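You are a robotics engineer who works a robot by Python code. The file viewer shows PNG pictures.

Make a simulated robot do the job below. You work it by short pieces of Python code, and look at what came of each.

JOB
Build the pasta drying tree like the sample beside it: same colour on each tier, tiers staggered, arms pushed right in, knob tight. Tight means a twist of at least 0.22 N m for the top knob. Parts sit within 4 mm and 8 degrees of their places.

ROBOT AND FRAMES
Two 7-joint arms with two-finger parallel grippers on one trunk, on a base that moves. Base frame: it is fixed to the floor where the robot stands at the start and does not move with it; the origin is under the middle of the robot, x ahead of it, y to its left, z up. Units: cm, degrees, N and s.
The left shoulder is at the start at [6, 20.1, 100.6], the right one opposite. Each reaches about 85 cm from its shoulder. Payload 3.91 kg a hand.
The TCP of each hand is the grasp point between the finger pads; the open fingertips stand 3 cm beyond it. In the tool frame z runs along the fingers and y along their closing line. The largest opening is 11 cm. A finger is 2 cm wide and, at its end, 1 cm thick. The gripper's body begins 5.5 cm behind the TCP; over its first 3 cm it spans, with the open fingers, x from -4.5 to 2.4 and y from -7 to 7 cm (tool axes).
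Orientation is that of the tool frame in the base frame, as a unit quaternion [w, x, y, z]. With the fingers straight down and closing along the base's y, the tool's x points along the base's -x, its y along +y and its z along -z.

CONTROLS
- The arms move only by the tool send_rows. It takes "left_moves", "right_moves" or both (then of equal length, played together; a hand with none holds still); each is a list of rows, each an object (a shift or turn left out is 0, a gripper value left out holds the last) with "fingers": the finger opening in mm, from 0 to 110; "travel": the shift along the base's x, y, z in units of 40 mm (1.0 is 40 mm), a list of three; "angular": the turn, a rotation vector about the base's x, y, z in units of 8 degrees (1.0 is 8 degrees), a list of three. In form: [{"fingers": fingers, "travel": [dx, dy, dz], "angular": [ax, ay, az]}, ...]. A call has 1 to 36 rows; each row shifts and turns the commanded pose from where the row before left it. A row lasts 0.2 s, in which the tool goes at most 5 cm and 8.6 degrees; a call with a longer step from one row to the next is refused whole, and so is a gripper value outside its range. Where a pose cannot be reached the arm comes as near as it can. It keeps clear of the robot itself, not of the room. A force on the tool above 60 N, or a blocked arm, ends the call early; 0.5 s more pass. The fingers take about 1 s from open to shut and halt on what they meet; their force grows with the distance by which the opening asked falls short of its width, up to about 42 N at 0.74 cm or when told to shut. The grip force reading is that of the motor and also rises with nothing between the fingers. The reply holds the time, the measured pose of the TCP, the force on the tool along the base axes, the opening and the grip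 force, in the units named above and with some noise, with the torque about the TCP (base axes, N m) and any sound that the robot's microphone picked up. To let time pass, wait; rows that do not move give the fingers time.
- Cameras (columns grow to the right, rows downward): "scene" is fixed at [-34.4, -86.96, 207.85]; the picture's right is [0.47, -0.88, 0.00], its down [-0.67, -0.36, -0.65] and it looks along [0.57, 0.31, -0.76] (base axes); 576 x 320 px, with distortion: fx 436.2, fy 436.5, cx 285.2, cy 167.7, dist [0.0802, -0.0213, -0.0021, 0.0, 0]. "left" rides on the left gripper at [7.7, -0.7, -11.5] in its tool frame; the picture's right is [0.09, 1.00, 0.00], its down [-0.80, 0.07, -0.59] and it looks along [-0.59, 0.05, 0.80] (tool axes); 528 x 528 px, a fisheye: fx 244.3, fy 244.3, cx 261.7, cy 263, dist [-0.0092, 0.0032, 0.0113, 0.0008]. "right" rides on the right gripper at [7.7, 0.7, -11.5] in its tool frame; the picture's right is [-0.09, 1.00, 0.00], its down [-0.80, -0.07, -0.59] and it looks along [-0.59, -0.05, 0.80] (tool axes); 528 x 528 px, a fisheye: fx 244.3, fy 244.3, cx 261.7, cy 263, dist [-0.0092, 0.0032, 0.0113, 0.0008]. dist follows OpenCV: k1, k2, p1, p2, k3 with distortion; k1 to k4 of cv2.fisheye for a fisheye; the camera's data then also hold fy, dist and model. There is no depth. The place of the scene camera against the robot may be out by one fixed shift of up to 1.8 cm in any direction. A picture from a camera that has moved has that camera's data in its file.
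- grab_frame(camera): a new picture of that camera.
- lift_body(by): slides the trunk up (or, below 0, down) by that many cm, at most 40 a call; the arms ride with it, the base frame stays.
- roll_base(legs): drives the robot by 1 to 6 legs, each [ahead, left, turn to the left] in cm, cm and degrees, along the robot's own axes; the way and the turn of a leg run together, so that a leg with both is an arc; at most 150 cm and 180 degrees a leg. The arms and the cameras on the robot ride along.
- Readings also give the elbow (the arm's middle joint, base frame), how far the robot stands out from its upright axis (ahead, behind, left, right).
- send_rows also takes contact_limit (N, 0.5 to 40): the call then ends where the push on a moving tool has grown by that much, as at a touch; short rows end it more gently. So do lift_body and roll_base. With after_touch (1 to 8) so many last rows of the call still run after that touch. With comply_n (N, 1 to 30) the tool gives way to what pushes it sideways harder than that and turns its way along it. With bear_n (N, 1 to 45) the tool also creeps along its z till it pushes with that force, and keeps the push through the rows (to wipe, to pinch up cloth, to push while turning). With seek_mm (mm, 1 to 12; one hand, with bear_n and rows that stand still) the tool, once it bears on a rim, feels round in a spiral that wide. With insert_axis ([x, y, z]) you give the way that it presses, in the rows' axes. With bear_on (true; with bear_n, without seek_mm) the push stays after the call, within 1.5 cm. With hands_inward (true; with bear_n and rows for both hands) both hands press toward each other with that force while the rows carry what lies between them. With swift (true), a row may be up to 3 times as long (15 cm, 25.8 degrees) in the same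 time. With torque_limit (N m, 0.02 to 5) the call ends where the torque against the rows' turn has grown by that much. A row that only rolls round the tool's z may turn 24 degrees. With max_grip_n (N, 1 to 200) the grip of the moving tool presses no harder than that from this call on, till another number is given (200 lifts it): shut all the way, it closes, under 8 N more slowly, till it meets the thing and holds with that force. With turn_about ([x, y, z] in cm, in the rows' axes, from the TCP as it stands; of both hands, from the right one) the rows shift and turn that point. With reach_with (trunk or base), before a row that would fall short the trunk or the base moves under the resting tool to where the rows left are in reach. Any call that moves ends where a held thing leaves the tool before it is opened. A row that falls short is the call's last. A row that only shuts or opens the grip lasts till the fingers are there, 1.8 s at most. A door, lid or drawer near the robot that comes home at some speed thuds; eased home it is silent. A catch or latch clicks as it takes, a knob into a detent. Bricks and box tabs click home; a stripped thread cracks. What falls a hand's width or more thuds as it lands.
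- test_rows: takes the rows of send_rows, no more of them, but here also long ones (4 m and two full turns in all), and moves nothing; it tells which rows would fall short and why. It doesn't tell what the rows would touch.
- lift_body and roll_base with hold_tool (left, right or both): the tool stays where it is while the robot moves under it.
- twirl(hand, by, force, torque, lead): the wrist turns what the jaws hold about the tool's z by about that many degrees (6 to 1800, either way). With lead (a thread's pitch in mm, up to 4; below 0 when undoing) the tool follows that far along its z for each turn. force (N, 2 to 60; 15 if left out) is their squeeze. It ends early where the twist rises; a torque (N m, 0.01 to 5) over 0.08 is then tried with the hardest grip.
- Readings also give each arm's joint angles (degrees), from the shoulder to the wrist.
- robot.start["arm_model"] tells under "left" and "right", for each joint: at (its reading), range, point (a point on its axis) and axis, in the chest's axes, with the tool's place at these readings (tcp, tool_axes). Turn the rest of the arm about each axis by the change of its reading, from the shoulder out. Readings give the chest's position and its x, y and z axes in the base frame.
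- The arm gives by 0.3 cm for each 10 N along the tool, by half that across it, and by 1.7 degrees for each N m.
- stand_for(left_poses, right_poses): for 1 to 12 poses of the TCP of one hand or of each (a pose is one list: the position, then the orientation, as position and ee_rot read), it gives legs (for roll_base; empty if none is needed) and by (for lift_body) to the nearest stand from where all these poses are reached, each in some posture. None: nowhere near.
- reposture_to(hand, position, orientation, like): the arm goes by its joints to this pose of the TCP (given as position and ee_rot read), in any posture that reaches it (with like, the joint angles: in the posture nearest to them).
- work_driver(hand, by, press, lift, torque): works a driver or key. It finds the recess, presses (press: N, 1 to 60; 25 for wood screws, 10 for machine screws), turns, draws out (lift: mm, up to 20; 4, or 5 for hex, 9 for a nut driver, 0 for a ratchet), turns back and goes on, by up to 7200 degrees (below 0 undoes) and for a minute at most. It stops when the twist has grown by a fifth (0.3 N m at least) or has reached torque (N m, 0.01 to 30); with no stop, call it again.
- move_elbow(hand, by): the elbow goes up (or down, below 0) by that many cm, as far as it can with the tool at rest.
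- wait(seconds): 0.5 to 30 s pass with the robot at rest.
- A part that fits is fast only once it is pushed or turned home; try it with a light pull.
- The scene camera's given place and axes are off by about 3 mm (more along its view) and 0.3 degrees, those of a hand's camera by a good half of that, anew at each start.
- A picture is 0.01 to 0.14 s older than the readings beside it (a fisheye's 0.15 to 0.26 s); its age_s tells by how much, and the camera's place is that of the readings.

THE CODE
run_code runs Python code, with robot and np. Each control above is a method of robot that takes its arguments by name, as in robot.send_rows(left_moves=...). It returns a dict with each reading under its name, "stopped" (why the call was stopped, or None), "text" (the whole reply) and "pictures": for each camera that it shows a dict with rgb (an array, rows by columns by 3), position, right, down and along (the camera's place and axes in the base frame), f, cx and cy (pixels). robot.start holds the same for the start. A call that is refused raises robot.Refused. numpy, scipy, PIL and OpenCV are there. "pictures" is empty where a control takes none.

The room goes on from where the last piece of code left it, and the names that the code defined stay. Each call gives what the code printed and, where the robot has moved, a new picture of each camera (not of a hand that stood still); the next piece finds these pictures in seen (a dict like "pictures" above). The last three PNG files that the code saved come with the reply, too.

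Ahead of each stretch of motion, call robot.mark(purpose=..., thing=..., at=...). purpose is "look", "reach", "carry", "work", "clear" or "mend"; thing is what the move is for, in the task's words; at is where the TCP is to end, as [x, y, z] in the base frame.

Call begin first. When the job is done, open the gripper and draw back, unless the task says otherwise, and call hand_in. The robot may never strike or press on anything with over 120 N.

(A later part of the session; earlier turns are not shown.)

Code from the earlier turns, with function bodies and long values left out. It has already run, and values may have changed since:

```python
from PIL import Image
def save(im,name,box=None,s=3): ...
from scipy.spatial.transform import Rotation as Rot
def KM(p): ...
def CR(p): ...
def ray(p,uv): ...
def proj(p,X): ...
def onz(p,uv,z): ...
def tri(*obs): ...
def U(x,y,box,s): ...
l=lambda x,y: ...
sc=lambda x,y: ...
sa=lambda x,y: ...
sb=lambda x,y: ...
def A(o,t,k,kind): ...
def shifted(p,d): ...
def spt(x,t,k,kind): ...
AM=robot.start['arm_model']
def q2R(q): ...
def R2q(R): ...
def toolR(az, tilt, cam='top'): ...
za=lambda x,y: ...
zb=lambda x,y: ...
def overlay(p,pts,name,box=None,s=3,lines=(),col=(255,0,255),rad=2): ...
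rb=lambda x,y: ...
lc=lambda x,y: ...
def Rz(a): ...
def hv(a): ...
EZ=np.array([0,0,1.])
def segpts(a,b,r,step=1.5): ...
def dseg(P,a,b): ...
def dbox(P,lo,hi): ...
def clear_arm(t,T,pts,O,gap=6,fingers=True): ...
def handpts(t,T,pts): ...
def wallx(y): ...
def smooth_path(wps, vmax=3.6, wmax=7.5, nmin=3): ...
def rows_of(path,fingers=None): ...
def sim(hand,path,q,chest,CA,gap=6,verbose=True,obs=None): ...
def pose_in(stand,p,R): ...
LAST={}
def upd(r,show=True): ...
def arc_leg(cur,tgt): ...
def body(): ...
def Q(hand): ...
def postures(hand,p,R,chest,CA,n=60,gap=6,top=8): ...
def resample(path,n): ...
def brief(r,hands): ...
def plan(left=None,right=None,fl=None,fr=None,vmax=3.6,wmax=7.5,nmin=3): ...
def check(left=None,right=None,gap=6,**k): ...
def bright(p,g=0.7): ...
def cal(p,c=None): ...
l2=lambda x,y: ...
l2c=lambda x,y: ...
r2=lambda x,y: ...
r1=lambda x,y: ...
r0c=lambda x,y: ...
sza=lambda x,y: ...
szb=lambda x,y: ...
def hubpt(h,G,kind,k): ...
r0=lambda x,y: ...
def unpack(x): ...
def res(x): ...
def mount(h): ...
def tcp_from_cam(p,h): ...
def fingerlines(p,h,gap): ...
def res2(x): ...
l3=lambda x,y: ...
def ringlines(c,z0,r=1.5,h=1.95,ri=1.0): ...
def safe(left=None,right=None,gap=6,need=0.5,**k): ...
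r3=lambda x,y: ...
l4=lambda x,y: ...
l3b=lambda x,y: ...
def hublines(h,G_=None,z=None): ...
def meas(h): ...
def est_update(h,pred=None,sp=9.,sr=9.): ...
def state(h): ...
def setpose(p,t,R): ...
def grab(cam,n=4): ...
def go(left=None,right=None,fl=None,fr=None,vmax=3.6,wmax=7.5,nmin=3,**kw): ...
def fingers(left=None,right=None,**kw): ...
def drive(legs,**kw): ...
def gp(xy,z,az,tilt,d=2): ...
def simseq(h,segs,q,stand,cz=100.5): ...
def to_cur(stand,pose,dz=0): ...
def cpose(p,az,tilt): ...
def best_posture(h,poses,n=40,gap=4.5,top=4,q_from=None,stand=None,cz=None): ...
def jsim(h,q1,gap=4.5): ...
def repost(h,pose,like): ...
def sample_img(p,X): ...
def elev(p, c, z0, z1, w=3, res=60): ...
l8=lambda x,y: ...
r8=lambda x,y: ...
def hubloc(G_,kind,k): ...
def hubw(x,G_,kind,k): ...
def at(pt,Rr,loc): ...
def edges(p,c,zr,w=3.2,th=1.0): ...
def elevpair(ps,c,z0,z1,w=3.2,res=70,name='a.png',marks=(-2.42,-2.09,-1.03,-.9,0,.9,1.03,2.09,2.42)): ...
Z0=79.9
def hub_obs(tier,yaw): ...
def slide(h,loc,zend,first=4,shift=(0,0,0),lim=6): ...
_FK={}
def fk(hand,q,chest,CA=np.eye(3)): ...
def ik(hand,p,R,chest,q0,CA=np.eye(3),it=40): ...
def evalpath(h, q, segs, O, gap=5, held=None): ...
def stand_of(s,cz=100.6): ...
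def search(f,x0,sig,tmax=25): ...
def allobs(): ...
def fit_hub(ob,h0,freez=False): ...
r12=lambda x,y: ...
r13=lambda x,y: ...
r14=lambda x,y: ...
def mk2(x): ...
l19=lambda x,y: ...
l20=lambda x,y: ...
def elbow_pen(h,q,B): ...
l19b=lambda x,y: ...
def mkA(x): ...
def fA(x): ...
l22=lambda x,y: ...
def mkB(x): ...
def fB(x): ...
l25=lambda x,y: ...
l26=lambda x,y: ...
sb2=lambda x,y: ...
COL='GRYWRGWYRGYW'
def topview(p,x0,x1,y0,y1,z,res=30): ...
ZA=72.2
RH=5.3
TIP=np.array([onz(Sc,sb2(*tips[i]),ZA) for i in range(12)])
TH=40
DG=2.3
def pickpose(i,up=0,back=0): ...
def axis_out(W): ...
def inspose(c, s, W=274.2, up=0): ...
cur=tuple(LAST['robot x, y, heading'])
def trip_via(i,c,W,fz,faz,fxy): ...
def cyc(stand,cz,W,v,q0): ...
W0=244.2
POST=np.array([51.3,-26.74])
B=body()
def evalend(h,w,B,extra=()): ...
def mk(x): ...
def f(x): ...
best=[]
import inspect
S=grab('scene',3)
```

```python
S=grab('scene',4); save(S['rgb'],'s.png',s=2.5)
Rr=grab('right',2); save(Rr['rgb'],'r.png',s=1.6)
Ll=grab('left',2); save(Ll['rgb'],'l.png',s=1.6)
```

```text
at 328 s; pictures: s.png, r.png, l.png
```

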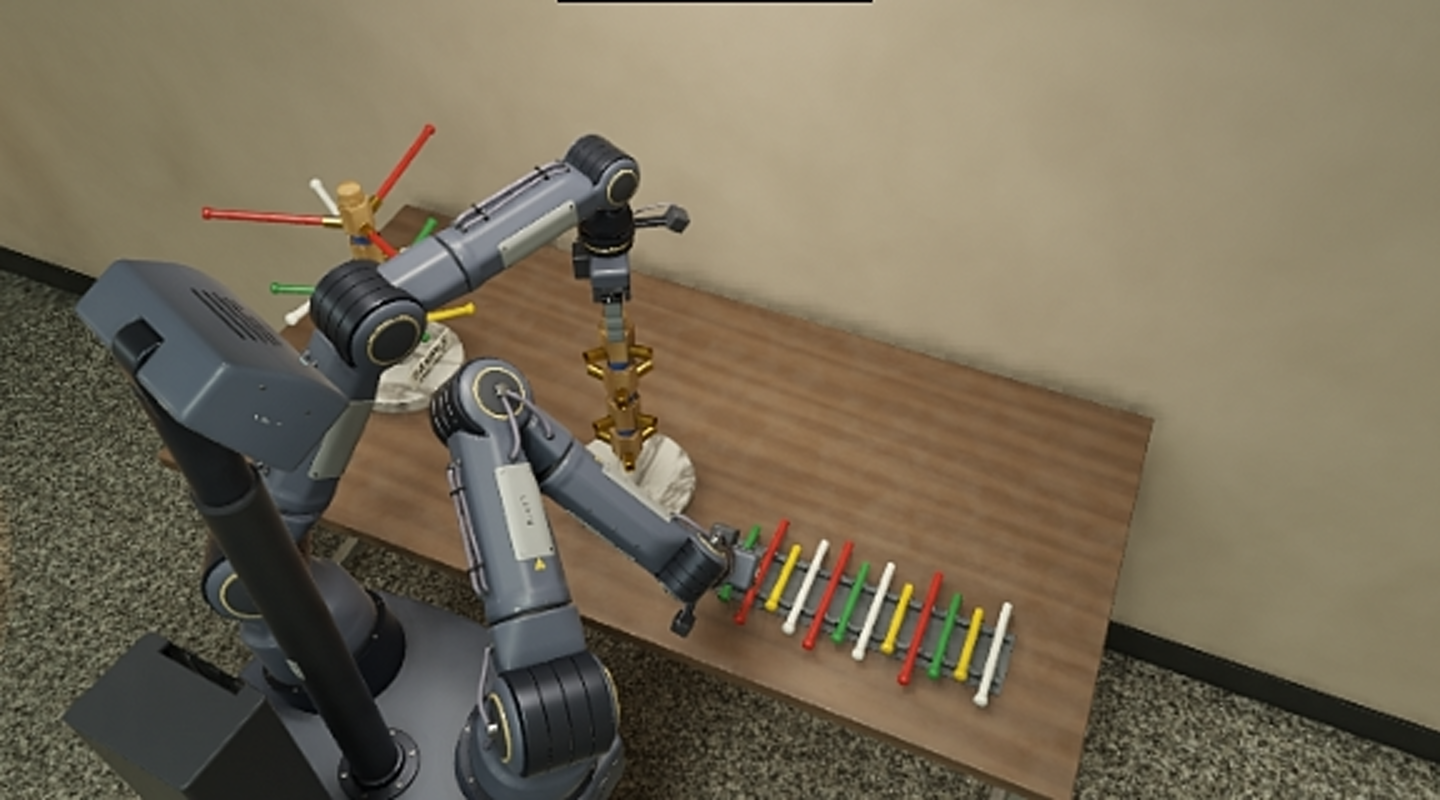

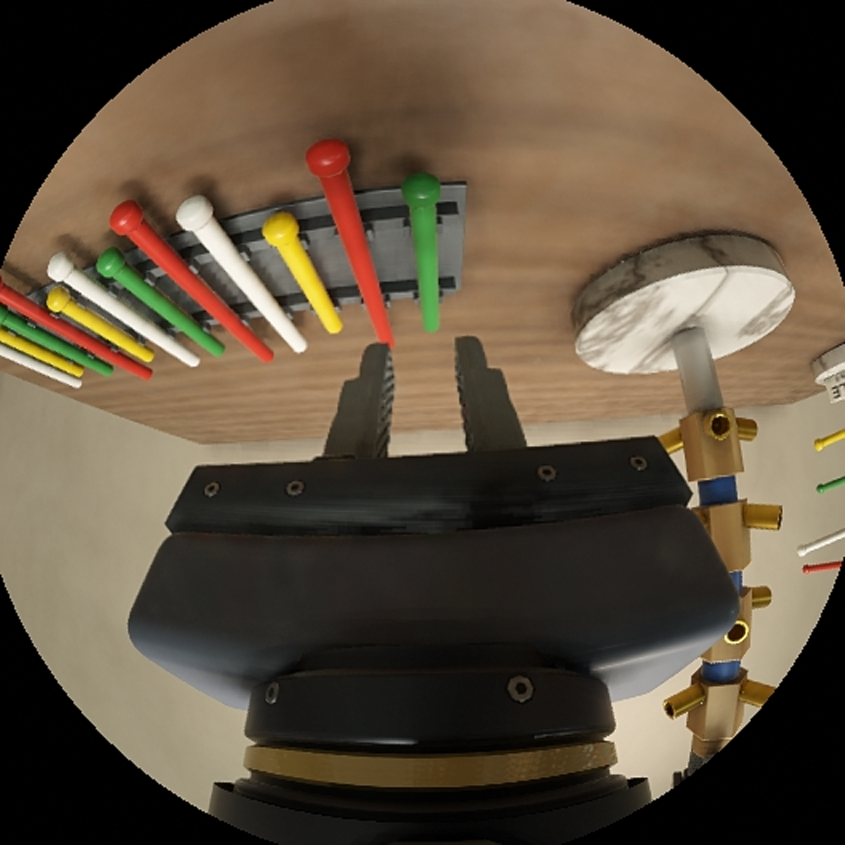

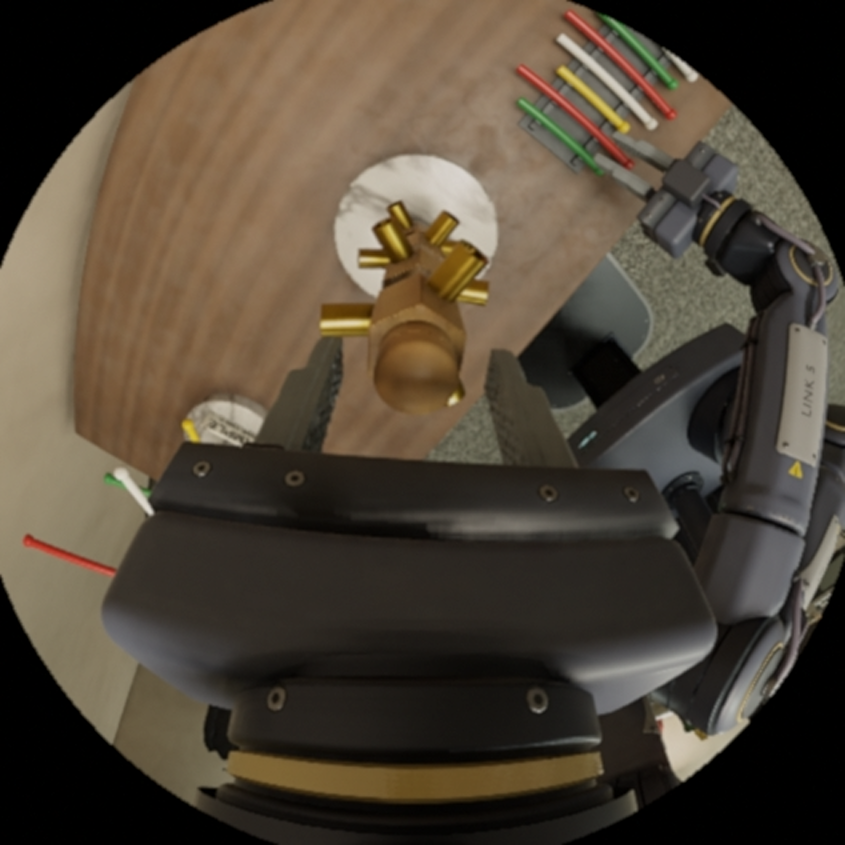

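```python
import time
B=body(); q=Q('right'); t,T,pts,ax=fk('right',q,*B); print(np.round(pts,1)); print(np.round(ax,2))
qg=np.array([-12,38,-23,134,-6,-31,-8.]); qg,e=ik('right',*pickpose(0,7,1.5),B[0],qg,B[1]); print(qg,e)
t,T,pts,ax=fk('right',qg,*B); print(np.round(pts,1))
jsim('right',qg,2.6)
for s in np.linspace(0,1,11):
    t,T,pts,ax=fk('right',q+(qg-q)*s,*B); print(np.round(q+(qg-q)*s),np.round(t),np.round(T[:,2],2),np.round(T[:,0],2),np.round(pts[3]))
```

```text
[[  3.5 -42.6  85.7]
 [  3.5 -48.1 100.9]
 [  9.8 -41.6 105.5]
 [ 24.5 -26.6 116.2]
 [ 25.7 -34.3 110. ]
 [ 28.1 -50.7  96.7]
 [ 32.6 -50.2  91.4]]
[[-0.    0.34 -0.94]
 [ 0.77 -0.6  -0.22]
 [ 0.62  0.64  0.45]
 [-0.07  0.62 -0.78]
 [ 0.11 -0.77 -0.62]
 [-0.73  0.36 -0.58]
 [ 0.64  0.06 -0.77]]
[-11.87  37.7  -23.2  134.49  -5.94 -31.48  -7.99] 0.003955284708118126
[[  3.5 -42.6  85.7]
 [  3.5 -48.1 100.9]
 [  9.5 -49.6 108.8]
 [ 23.7 -53.3 127.4]
 [ 25.2 -52.4 117.6]
 [ 28.2 -50.6  96.7]
 [ 32.7 -50.2  91.3]]
{'sample': (30.6, 'up'), 'post': (14.0, 'body'), 'hubs': (11.7, 'body')}
[[41, -49, 81, 40], [47, -47, 101, 69], [44, -49, 115, 91], [42, -55, 120, 100], [43, -59, 115, 94], [46, -58, 104, 79], [45, -53, 91, 59], [41, -49, 81, 40]]
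[130. -78. 105. 135. -43. -60.  64.] [ 41. -49.  81.] [ 0.64  0.06 -0.77] [-0.76 -0.07 -0.64] [ 25. -27. 116.]
[115. -66.  92. 135. -40. -57.  57.] [ 46. -47.  95.] [ 0.87  0.08 -0.49] [-0.47 -0.16 -0.87] [ 17. -26. 123.]
[101. -55.  79. 135. -36. -54.  50.] [ 46. -47. 108.] [ 0.98  0.1  -0.19] [-0.18 -0.14 -0.97] [  9. -29. 128.]
[ 87. -43.  66. 135. -32. -51.  43.] [ 44. -49. 116.] [1.   0.07 0.04] [ 0.04 -0.05 -1.  ] [  2. -35. 132.]
[ 73. -32.  53. 135. -28. -48.  36.] [ 42. -53. 120.] [0.99 0.01 0.16] [ 0.15  0.09 -0.98] [ -2. -42. 134.]
[ 59. -20.  41. 135. -25. -46.  28.] [ 42. -57. 119.] [ 0.99 -0.05  0.15] [ 0.15  0.24 -0.96] [ -3. -50. 134.]
[ 45.  -9.  28. 135. -21. -43.  21.] [ 44. -59. 113.] [ 1.   -0.06  0.03] [ 0.05  0.35 -0.94] [ -0. -56. 133.]
[ 31.   3.  15. 135. -17. -40.  14.] [ 46. -58. 105.] [ 0.99 -0.02 -0.17] [-0.14  0.4  -0.91] [  5. -60. 132.]
[ 16.  15.   2. 135. -13. -37.   7.] [ 46. -55.  96.] [ 0.92  0.05 -0.39] [-0.38  0.34 -0.86] [ 12. -62. 131.]
[  2.  26. -10. 135. -10. -34.  -1.] [ 44. -51.  88.] [ 0.79  0.1  -0.6 ] [-0.61  0.18 -0.77] [ 18. -59. 129.]
[-12.  38. -23. 134.  -6. -31.  -8.] [ 41. -49.  81.] [ 0.64  0.06 -0.77] [-0.76 -0.07 -0.64] [ 24. -53. 127.]
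at 328 s; pictures: none, as the robot has not moved
```

```python
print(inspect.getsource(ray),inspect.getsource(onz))
Sc=cal(S)
for u,yy in [((330,400),-35),((270,470),-38),((80,310),-38),((160,265),-18),((345,400),-20)]:
    o,d=Sc['position'],ray(Sc,np.array(u)/2.5)
    d=np.array(d[-1] if isinstance(d,tuple) else d); print(u,np.round(np.array(o)+d*(yy-o[1])/d[1]))
tl,Tl,ptl,_=fk('left',Q('left'),*B); print(np.round(ptl))
LEFTO=np.vstack([segpts(ptl[1],ptl[3],6.3),segpts(ptl[3],ptl[5],5.5),segpts(ptl[5],tl-Tl[:,2]*8,7.5),np.r_[tl+Tl@[8,0,-12],3.5][None]])
O=np.vstack([allobs(),LEFTO]) if callable(allobs) else None
def segcost(qa,qb):
    P=[];cl=99
    for s in np.linspace(0,1,9):
        t,T,pts,ax=fk('right',qa+(qb-qa)*s,*B); P.append(t); cl=min(cl,clear_arm(t,T,pts,O,2.6)[0])
    P=np.array(P); dev=dseg(P,P[0],P[-1]).max(); sink=min(P[0,2],P[-1,2])-P[:,2].min()
    return np.linalg.norm(np.diff(P,axis=0),axis=1).sum(),dev,sink,cl,np.abs(qb-qa).max(),P
def f(x):
    a=segcost(q,x);b=segcost(x,qg)
    c=0.5*(a[0]+b[0])+0.3*(a[4]+b[4])+0.03*(np.abs(x-q).sum()+np.abs(x-qg).sum())+3*max(0,max(a[1],b[1])-10)+5*max(0,max(a[2],b[2])-1)+3*max(0,6-min(a[3],b[3]))+max(0,x[3]-142)*2+max(0,-x[5]-85)
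    return c,[np.round(v[:5],1) for v in (a,b)]+[np.round(a[5][-1])]
xm=search(f,(q+qg)/2,[6]*7,15)
```

```text
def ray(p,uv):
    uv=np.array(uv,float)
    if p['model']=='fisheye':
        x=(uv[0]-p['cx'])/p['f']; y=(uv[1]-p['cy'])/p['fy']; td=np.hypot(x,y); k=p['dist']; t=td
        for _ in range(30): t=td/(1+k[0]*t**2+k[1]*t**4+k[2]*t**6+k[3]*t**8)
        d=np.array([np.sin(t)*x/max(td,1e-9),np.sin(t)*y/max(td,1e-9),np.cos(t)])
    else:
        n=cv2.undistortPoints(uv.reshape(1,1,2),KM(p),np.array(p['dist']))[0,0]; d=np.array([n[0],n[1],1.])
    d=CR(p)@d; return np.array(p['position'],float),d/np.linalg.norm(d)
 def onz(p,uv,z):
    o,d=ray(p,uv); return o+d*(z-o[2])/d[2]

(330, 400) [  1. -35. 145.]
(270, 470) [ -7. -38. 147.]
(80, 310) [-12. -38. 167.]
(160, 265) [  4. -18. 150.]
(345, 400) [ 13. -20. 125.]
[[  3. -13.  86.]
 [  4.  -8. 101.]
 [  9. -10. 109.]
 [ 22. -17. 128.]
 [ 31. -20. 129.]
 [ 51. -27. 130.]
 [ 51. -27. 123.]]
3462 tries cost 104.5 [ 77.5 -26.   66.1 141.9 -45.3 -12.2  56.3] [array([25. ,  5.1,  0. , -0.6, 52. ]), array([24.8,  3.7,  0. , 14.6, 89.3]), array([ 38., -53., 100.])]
at 328 s; pictures: none, as the robot has not moved
```

```python
def f(x):
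    a=segcost(q,x);b=segcost(x,qg); rg=_FK['right'][7]
    c=0.5*(a[0]+b[0])+0.3*(a[4]+b[4])+0.03*(np.abs(x-q).sum()+np.abs(x-qg).sum())+3*max(0,max(a[1],b[1])-10)+5*max(0,max(a[2],b[2])-1)+30*max(0,2.3-min(a[3],b[3]))+max(0,x[3]-142)*2+max(0,-x[5]-85)+5*max(0,5-np.minimum(x-rg[:,0],rg[:,1]-x).min())
    return c,[np.round(v[:5],1) for v in (a,b)]+[np.round(a[5][-1])]
print(segcost(q,q)[:5])
xm=search(f,xm,[6]*7,20)
for qa,qb in((q,xm),(xm,qg)):
  for s in np.linspace(0,1,5):
    t,T,pts,ax=fk('right',qa+(qb-qa)*s,*B); print(np.round(qa+(qb-qa)*s),np.round(t),np.round(T[:,2],2),np.round(T[:,0],2),np.round(pts[3]),clear_arm(t,T,pts,O,2.6))
```

```text
code9:17: RuntimeWarning: invalid value encountered in divide
  d=b-a; t=np.clip((P-a)@d/(d@d),0,1); return np.linalg.norm(P-a-t[:,None]*d,axis=1)
(np.float64(0.0), np.float64(nan), np.float64(0.0), 2.1, np.float64(0.0))
4713 tries cost 107.7 [123.9   5.7 104.8 141.8 -42.8 -12.8  60.4] [array([17.5,  3.3,  0. ,  2.1, 83.7]), array([ 19.7,   2.9,   0. ,  14.7, 135.8]), array([ 37., -55.,  95.])]
[130. -78. 105. 135. -43. -60.  64.] [ 41. -49.  81.] [ 0.64  0.06 -0.77] [-0.76 -0.07 -0.64] [ 25. -27. 116.] (2.1, 'up')
[128. -57. 105. 136. -43. -48.  63.] [ 42. -51.  87.] [ 0.73  0.03 -0.69] [-0.68  0.16 -0.71] [ 21. -33. 126.] (4.5, 'up')
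[127. -36. 105. 138. -43. -36.  62.] [ 42. -53.  91.] [ 0.77  0.03 -0.64] [-0.6   0.39 -0.7 ] [ 15. -42. 132.] (14.5, 'up')
[125. -15. 105. 140. -43. -24.  61.] [ 40. -54.  94.] [ 0.78  0.07 -0.62] [-0.53  0.6  -0.59] [  9. -52. 134.] (20.8, 'body')
[124.   6. 105. 142. -43. -13.  60.] [ 37. -55.  95.] [ 0.77  0.17 -0.61] [-0.5   0.76 -0.42] [  2. -62. 132.] (22.5, 'fing')
[124.   6. 105. 142. -43. -13.  60.] [ 37. -55.  95.] [ 0.77  0.17 -0.61] [-0.5   0.76 -0.42] [  2. -62. 132.] (22.5, 'fing')
[ 90.  14.  73. 140. -34. -17.  43.] [ 39. -53.  95.] [ 0.82  0.25 -0.52] [-0.51  0.73 -0.45] [  3. -67. 129.] (20.6, 'fing')
[ 56.  22.  41. 138. -24. -22.  26.] [ 41. -50.  90.] [ 0.77  0.31 -0.57] [-0.61  0.63 -0.48] [ 10. -69. 127.] (17.0, 'fing')
[ 22.  30.   9. 136. -15. -27.   9.] [ 41. -48.  84.] [ 0.66  0.26 -0.7 ] [-0.74  0.38 -0.56] [ 19. -64. 126.] (15.1, 'fing')
[-12.  38. -23. 134.  -6. -31.  -8.] [ 41. -49.  81.] [ 0.64  0.06 -0.77] [-0.76 -0.07 -0.64] [ 24. -53. 127.] (14.7, 'body')
at 328 s; pictures: none, as the robot has not moved
```

```python
xm=np.array([120,6,101,141,-42,-14,58.]); print(segcost(q,xm)[:5],segcost(xm,qg)[:5])
pm=fk('right',xm,*B)[:2]
robot.mark(purpose='mend',thing='green arm (unwind the right arm to reach it)',at=[float(v) for v in pickpose(0,7,1.5)[0]])
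try:
    r=repost('right',pm,xm)
except robot.Refused as e: print('refused',e)
```

```text
(np.float64(18.510709164490876), np.float64(3.611720271042852), np.float64(0.0), 1.9, np.float64(84.0)) (np.float64(19.45939909590451), np.float64(2.718224472079372), np.float64(0.0), 14.7, np.float64(131.8712306446381))
t331.7 r p[ 37.8  -54.9   95.62] F[ 0.1  0.6 -0.3] T[0.   0.   0.01] gap 2.58 gf 0 q[120   7 102 141 -38 -13  54] el[  1 -63 131] |  chest z 100.91
   err [ 0.02 -0.08 -0.08] [-0.09  0.21 -0.07]
at 332 s; pictures: scene, right
```

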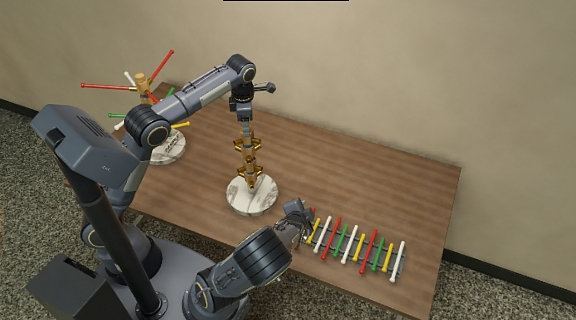

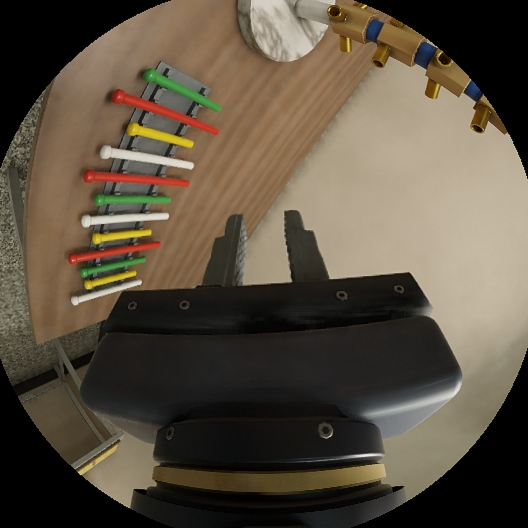

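```python
R40=grab('right',4); R39=Rr
print(segcost(Q('right'),qg)[:5])
try:
    r=repost('right',pickpose(0,7,1.5),qg)
except robot.Refused as e: print('refused',e)
R41=grab('right',4)
a=topview(R40,34,62,-90,-44,ZA,18); b=topview(R41,34,62,-90,-44,ZA,18)
Image.fromarray(np.vstack([a,b])).save('t.png')
```

```text
(np.float64(19.37996114336019), np.float64(2.622783141637615), np.float64(0.0), 14.7, np.float64(131.5712306446381))
t336.4 r p[ 41.35 -49.21  81.07] F[0.8 0.  1.4] T[ 0.05  0.02 -0.04] gap 2.58 gf 0 q[-11  37 -23 135  -6 -31  -8] el[ 23 -54 127] |  chest z 100.96
   err [-0.02  0.06  0.03] [ 0.11  0.13 -0.03]
at 336 s; pictures: scene, right, t.png
```

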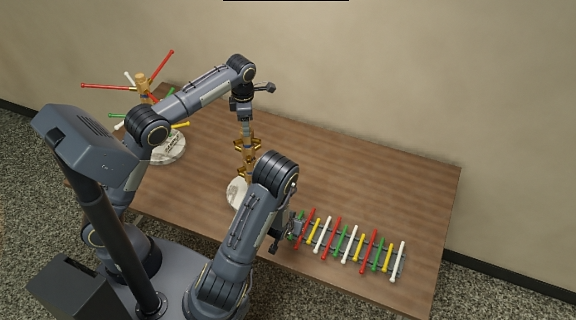

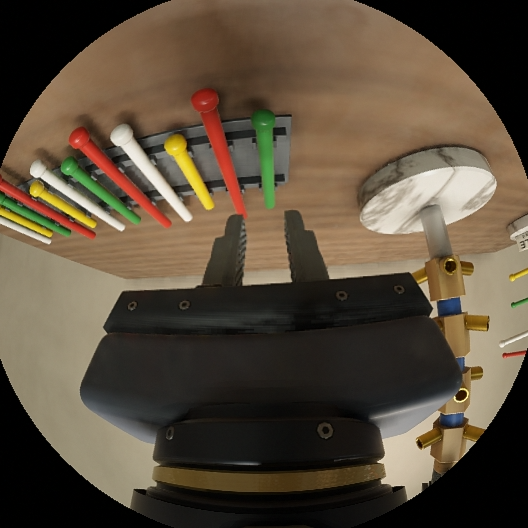

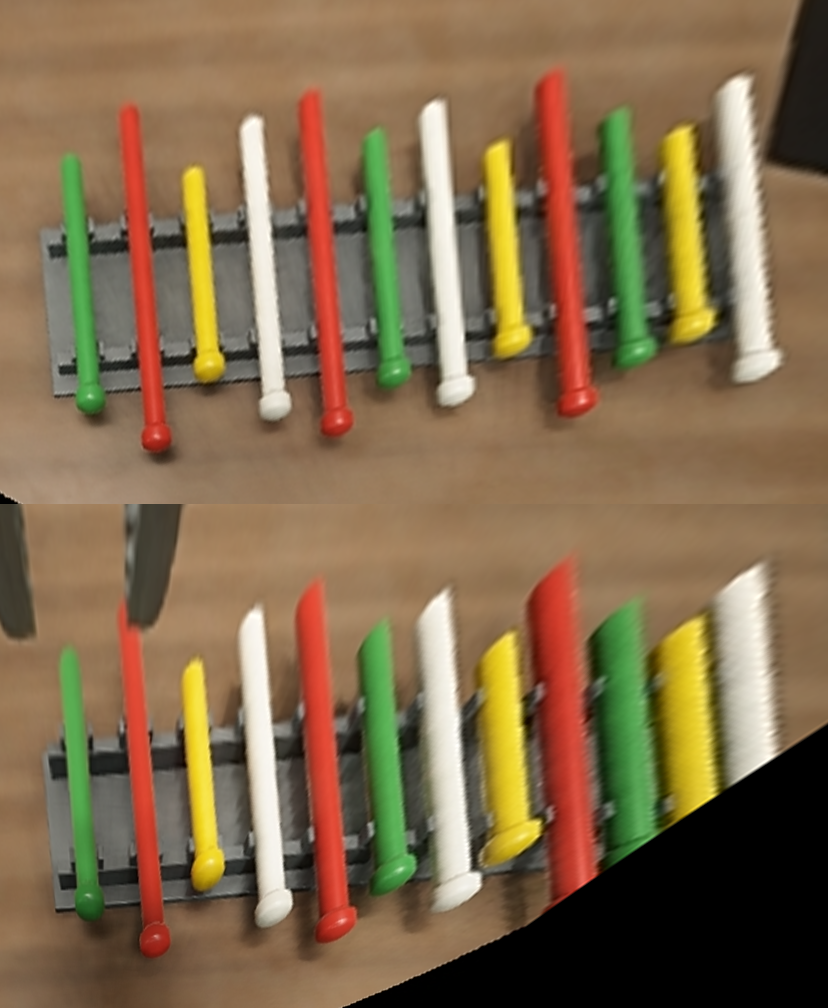

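```python
def armlines(H,L,d,up=EZ,r=0.55,rh=0.85,lh=0.7):
    # H head centre, d direction to the plain tip
    e1=np.cross(d,up); e1/=np.linalg.norm(e1); e2=np.cross(e1,d); a=np.linspace(0,2*np.pi,25)
    C=lambda c,rr: c+rr*(np.cos(a)[:,None]*e1+np.sin(a)[:,None]*e2)
    return [C(H+d*L,r),C(H,rh),np.array([H-d*lh,H+d*L])]
px=np.array([[90,399],[156,437],[209,365],[275,405],[337,421],[394,372],[456,390],[513,340],[576,401],[635,350],[692,324],[757,364]])
HEAD=np.c_[62-px[:,1]/18,-44-px[:,0]/18,np.full(12,ZA)]
LH={'Y':10.6,'G':13.0,'W':15.6,'R':18.1}
print(np.round(np.array([HEAD[i]+hv(RH)*LH[COL[i]] for i in range(12)])-TIP,2))
ls=sum([armlines(HEAD[i],LH[COL[i]],hv(RH)) for i in range(12)],[])
overlay(cal(R40),[],'a.png',(60,55,240,315),5,ls,col=(0,0,255))
overlay(cal(R41),[],'b.png',(50,75,300,250),5,ls,col=(0,0,255))
overlay(cal(S),[],'c.png',(285,200,415,295),8,ls,col=(0,0,255));
```

```text
[[ 0.19  0.52 -0.  ]
 [ 0.23  0.71 -0.  ]
 [ 0.04  0.6  -0.  ]
 [ 0.07  0.66 -0.  ]
 [ 0.24  0.83 -0.  ]
 [ 0.06  0.75 -0.  ]
 [-0.    0.85 -0.  ]
 [-0.02  0.86 -0.  ]
 [ 0.26  1.14 -0.  ]
 [ 0.14  1.02 -0.  ]
 [ 0.01  1.09 -0.  ]
 [ 0.13  1.24 -0.  ]]
at 336 s; pictures: a.png, b.png, c.png
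```

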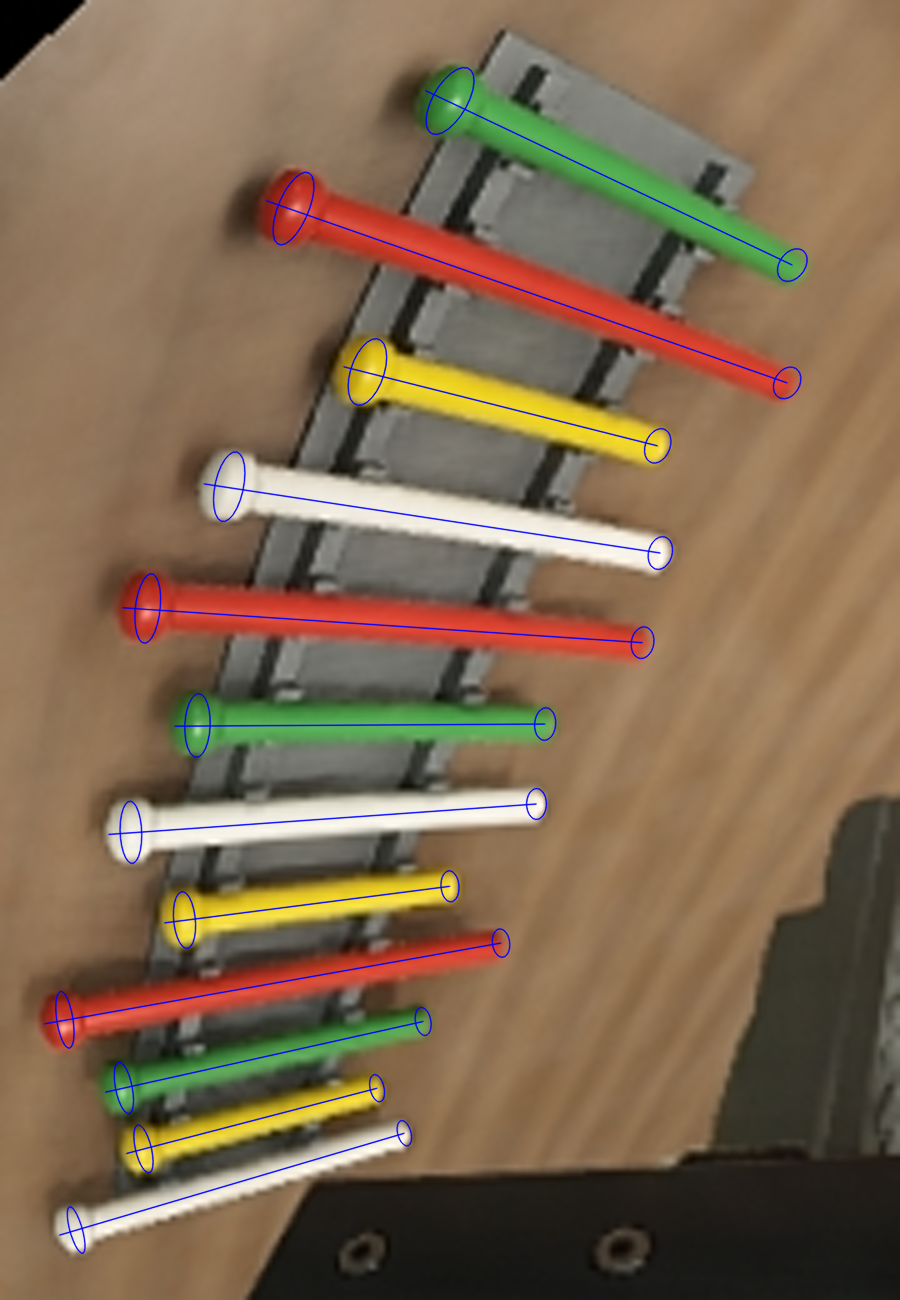

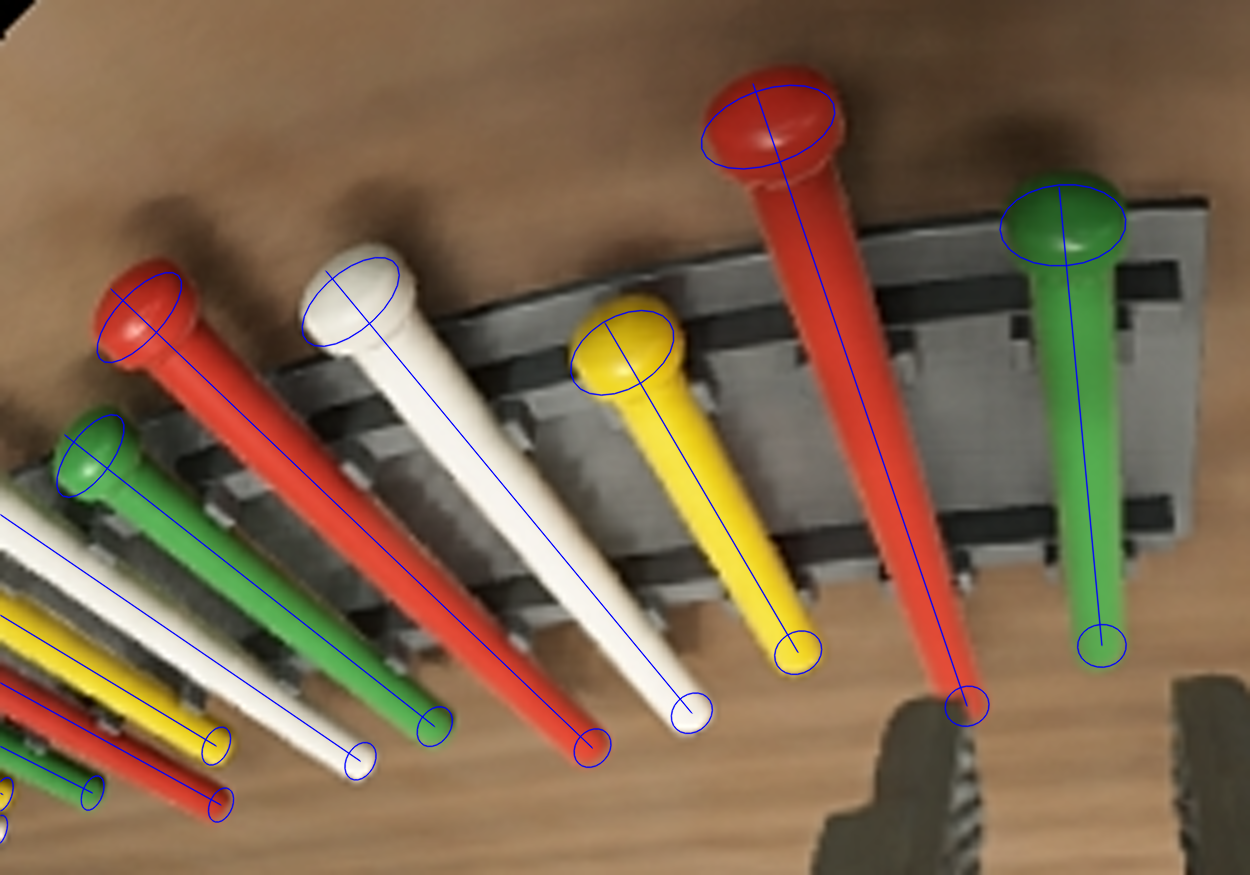

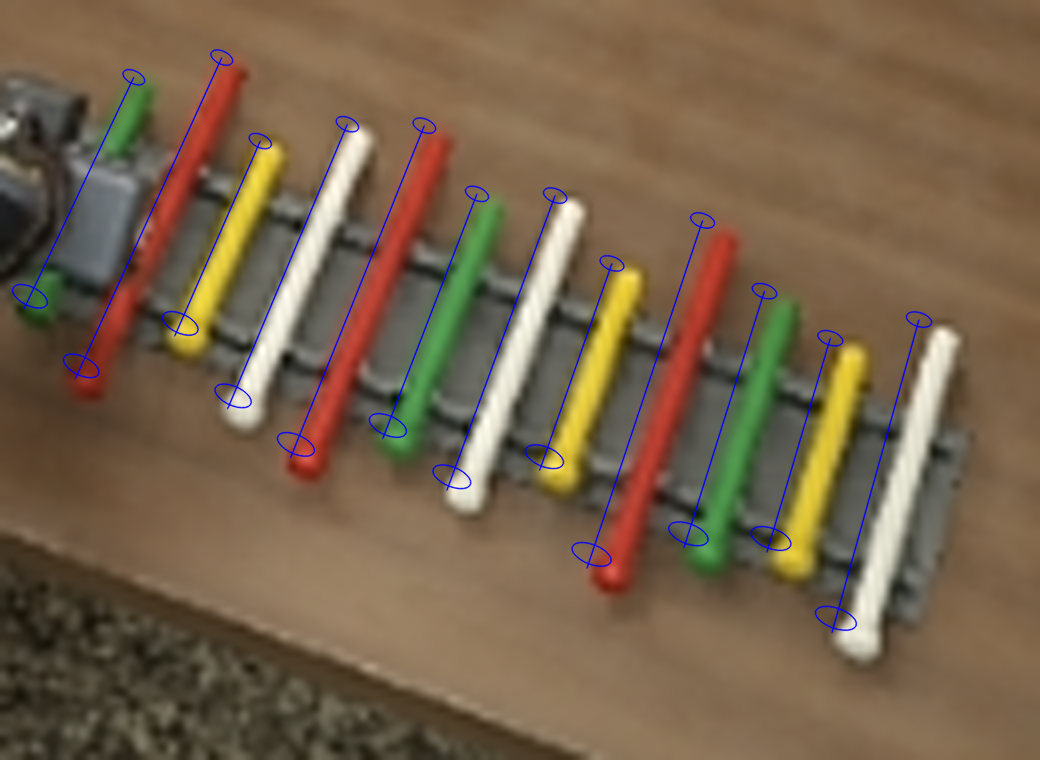

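```python
RH=5.0; HEAD[:,0]-=0.03
TIP=np.array([HEAD[i]+hv(RH)*LH[COL[i]] for i in range(12)])
RAIL=np.array([42.8,-48.7,ZA]); OVI=(TIP-RAIL)@hv(RH)-2.6; print(OVI.round(1))
def pickpose(i,up=0,back=0):
    g=TIP[i]-hv(RH)*(OVI[i]+back)+[0,0,up]; R=toolR(RH,TH,'under'); return (g-R[:,2]*DG,R)
lp,lR=state('left'); print(lp,lR.round(3))
LR0=toolR(124.2,0,'under'); print(np.degrees(Rot.from_matrix(LR0@lR.T).as_rotvec()))
LG=(np.r_[POST,106.8],LR0)
print(safe(left=[LG],right=[pickpose(0,1.6,0.3)],gap=6,need=-9))
print(safe(right=[pickpose(0,1.6,0.3),pickpose(0)],gap=2.6))
Lp=cal(grab('left',4)); overlay(Lp,[],'a.png',(190,120,340,280),6,hublines([*POST,34.2],z=Z0+21));
```

```text
[ 7.4 10.1  6.3  8.8 10.1  7.4  8.7  6.2 10.   7.5  6.2  8.7]
[ 51.29 -26.74 109.68] [[ 0.56 -0.83 -0.  ]
 [-0.83 -0.56  0.  ]
 [-0.01  0.   -1.  ]]
[-0.15 -0.25 -0.13]
left 4 rows ikerr 0.0 margin 21 {'post': (1.3, 'fing', 0), 'hubs': (0.5, 'fing', 4)} q [-44.  48. -32.  55.   5.  89. 143.] el [ 22. -17. 128.]
right 4 rows ikerr 0.0 margin 17 {'hubs': (12.3, 'body', 4), 'table': (6.5, '', 4)} q [ -8.  50. -20. 128.  -5. -38.  -7.] el [ 29. -52. 122.]
True
right 5 rows ikerr 0.0 margin 17 {'hubs': (12.1, 'body', 5), 'table': (4.9, '', 5)} q [ -7.  54. -20. 126.  -5. -40.  -6.] el [ 31. -52. 121.]
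True
at 336 s; pictures: scene, a.png
```

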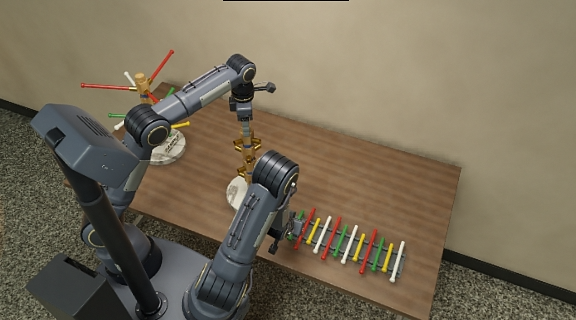

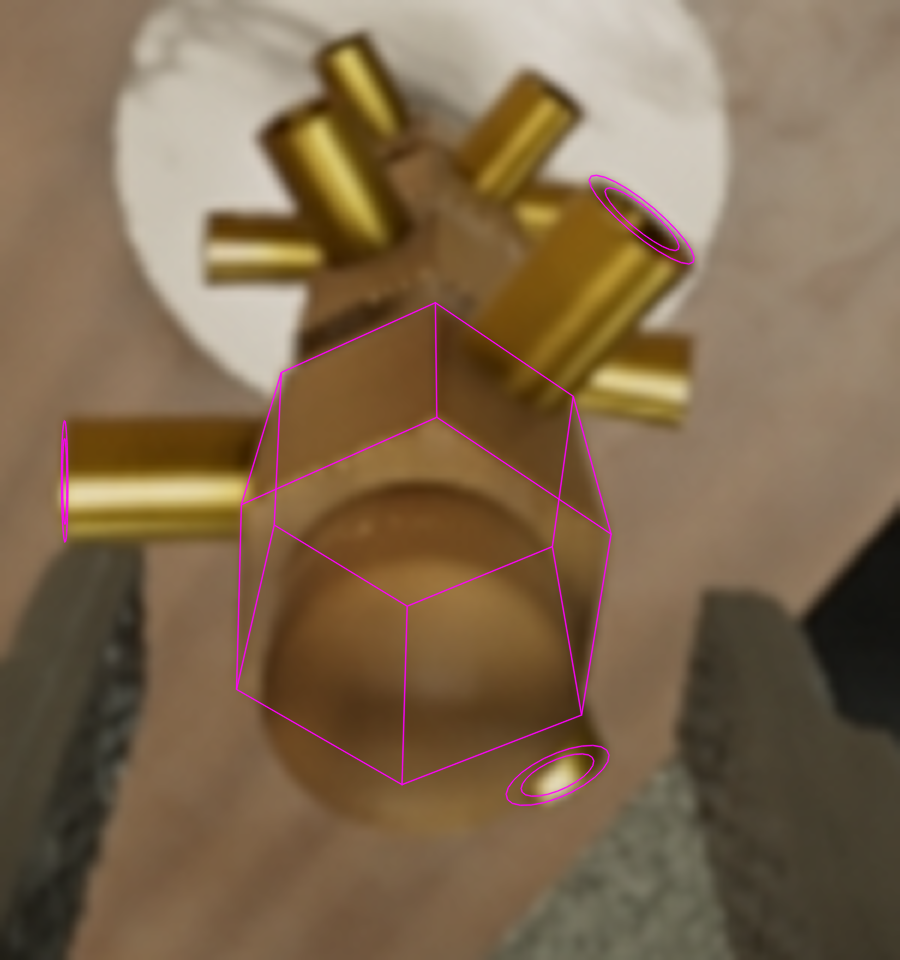

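```python
robot.mark(purpose='reach',thing='green arm (right), top hub to steady the tree (left)',at=[float(v) for v in pickpose(0)[0]])
r=go(left=[LG],right=[pickpose(0,1.6,0.3)],vmax=2.5)
R42=grab('right',4)
ls=sum([armlines(HEAD[i],LH[COL[i]],hv(RH),r=0.6) for i in range(4)],[])
overlay(cal(R42),[],'a.png',(120,60,340,300),4,ls,col=(0,0,255))
Lp=cal(grab('left',4)); overlay(Lp,[],'b.png',(170,130,360,320),5,hublines([*POST,34.2],z=Z0+21));
```

```text
t337.7 l p[ 51.17 -26.74 106.91] F[0.5 0.6 0.3] T[ 0.02 -0.01 -0.01] gap 6.05 gf 0 q[-44  48 -32  55   5  89 143] el[ 21 -16 128] | r p[ 43.5  -48.6   75.59] F[0.1 0.6 0.1] T[0.   0.02 0.  ] gap 2.58 gf 0 q[ -8  50 -20 128  -6 -38  -7] el[ 29 -52 123] |  chest z 100.79
   > left joints allow a turn about the tool's z of: [340.0, -40.0]
   > right joints allow a turn about the tool's z of: [310.0, -260.0]
   err left [-0.18 -0.01  0.08] [-0.2   0.07  0.04]
   err right [-0.19  0.03 -0.05] [0.25 0.12 0.36]
at 338 s; pictures: scene, right, left, a.png, b.png
```

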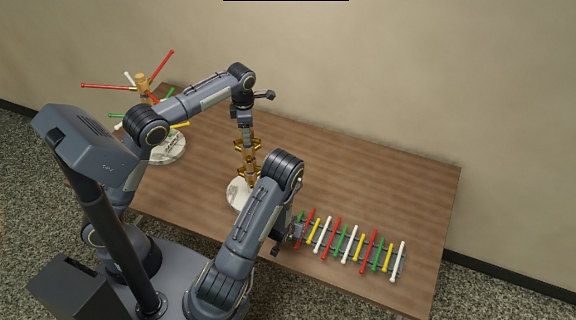

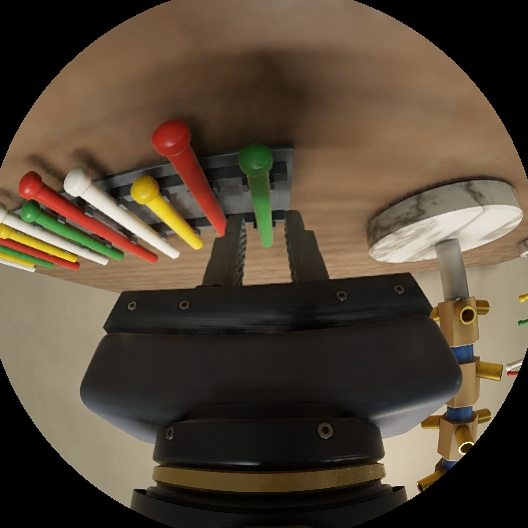

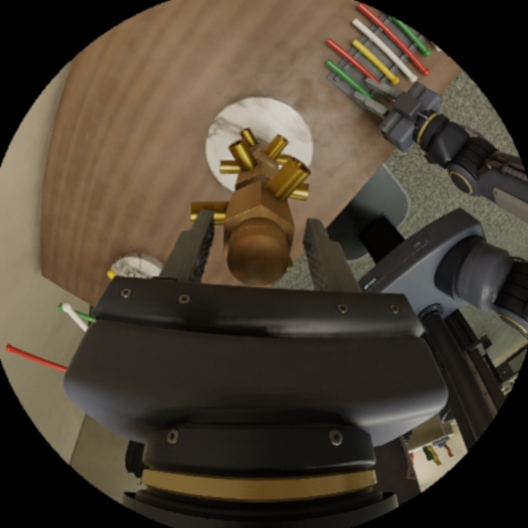

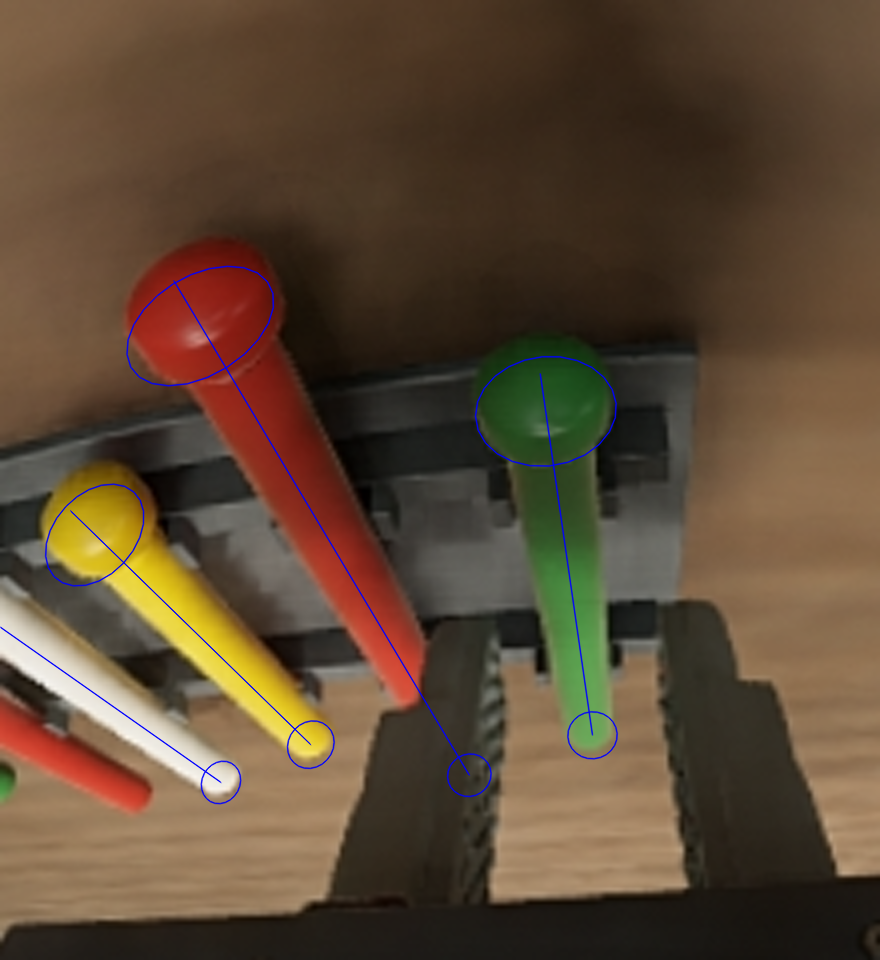

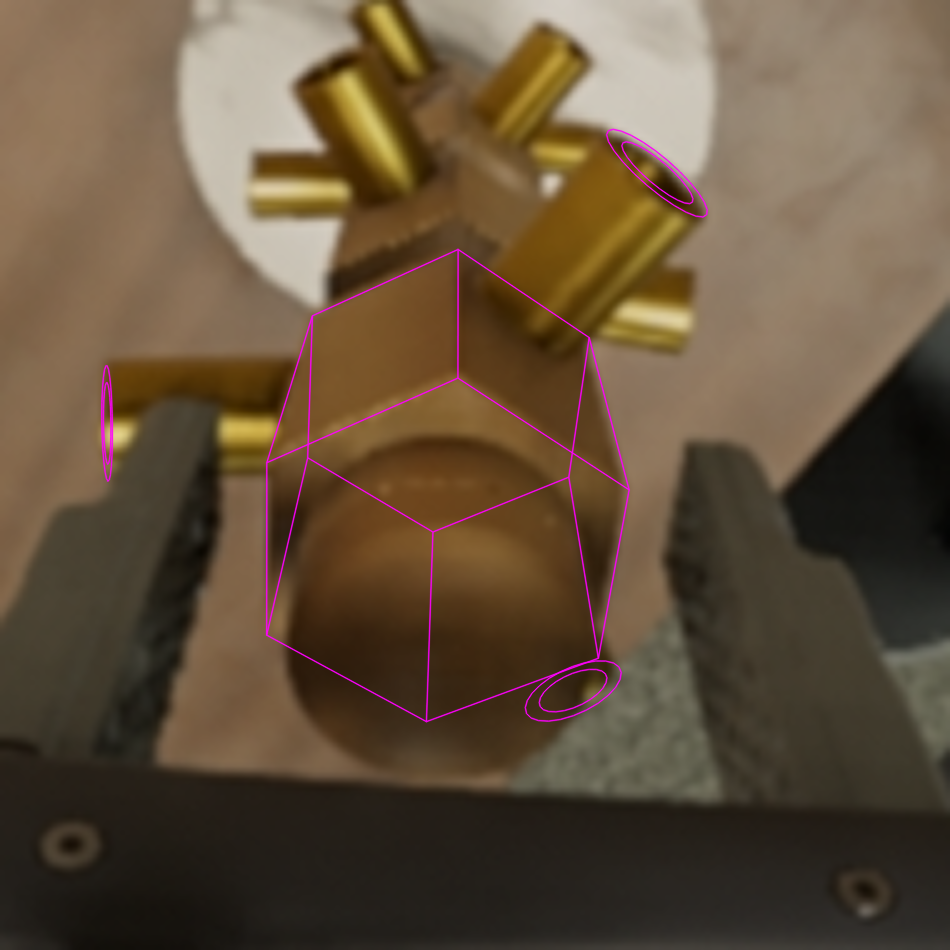

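```python
TIP[:,2]=72.12; HEAD[:,2]=72.12
r=go(right=[pickpose(0)],contact_limit=5)
if not r['stopped']:
    r=fingers(left=0,right=0,max_grip_n=200)
R43=grab('right',4)
ls=sum([armlines(HEAD[i],LH[COL[i]],hv(RH),r=0.55) for i in range(4)],[])
overlay(cal(R43),[],'a.png',(120,60,340,300),4,ls,col=(0,0,255));
```

```text
t339.1 r p[ 43.89 -48.58  73.9 ] F[ 0.4  0.2 -0.7] T[ 0.01 -0.02 -0.04] gap 2.58 gf 0 q[ -7  54 -20 126  -5 -40  -7] el[ 30 -52 121] |  chest z 100.79
   > right joints allow a turn about the tool's z of: [310.0, -260.0]
   err right [-0.05  0.02 -0.02] [-0.2  -0.02 -0.2 ]
t340.4 l p[ 51.2  -26.76 106.9 ] F[ 3.   1.  -0.5] T[-0.02 -0.04 -0.01] gap 4.12 gf 42 q[-44  48 -33  55   4  88 143] el[ 21 -16 128] | r p[ 43.97 -48.73  73.84] F[-0.1 -1.   4.9] T[-0.1   0.09  0.03] gap 0.99 gf 42 q[ -7  54 -20 126  -5 -39  -7] el[ 30 -52 121] |  chest z 100.79
   > left_mean force: [2.03, 0.86, 0.03]
   > right_mean force: [-0.01, -1.56, 2.32]
   > left joints allow a turn about the tool's z of: [340.0, -40.0]
   > right joints allow a turn about the tool's z of: [310.0, -260.0]
at 340 s; pictures: scene, right, left, a.png
```

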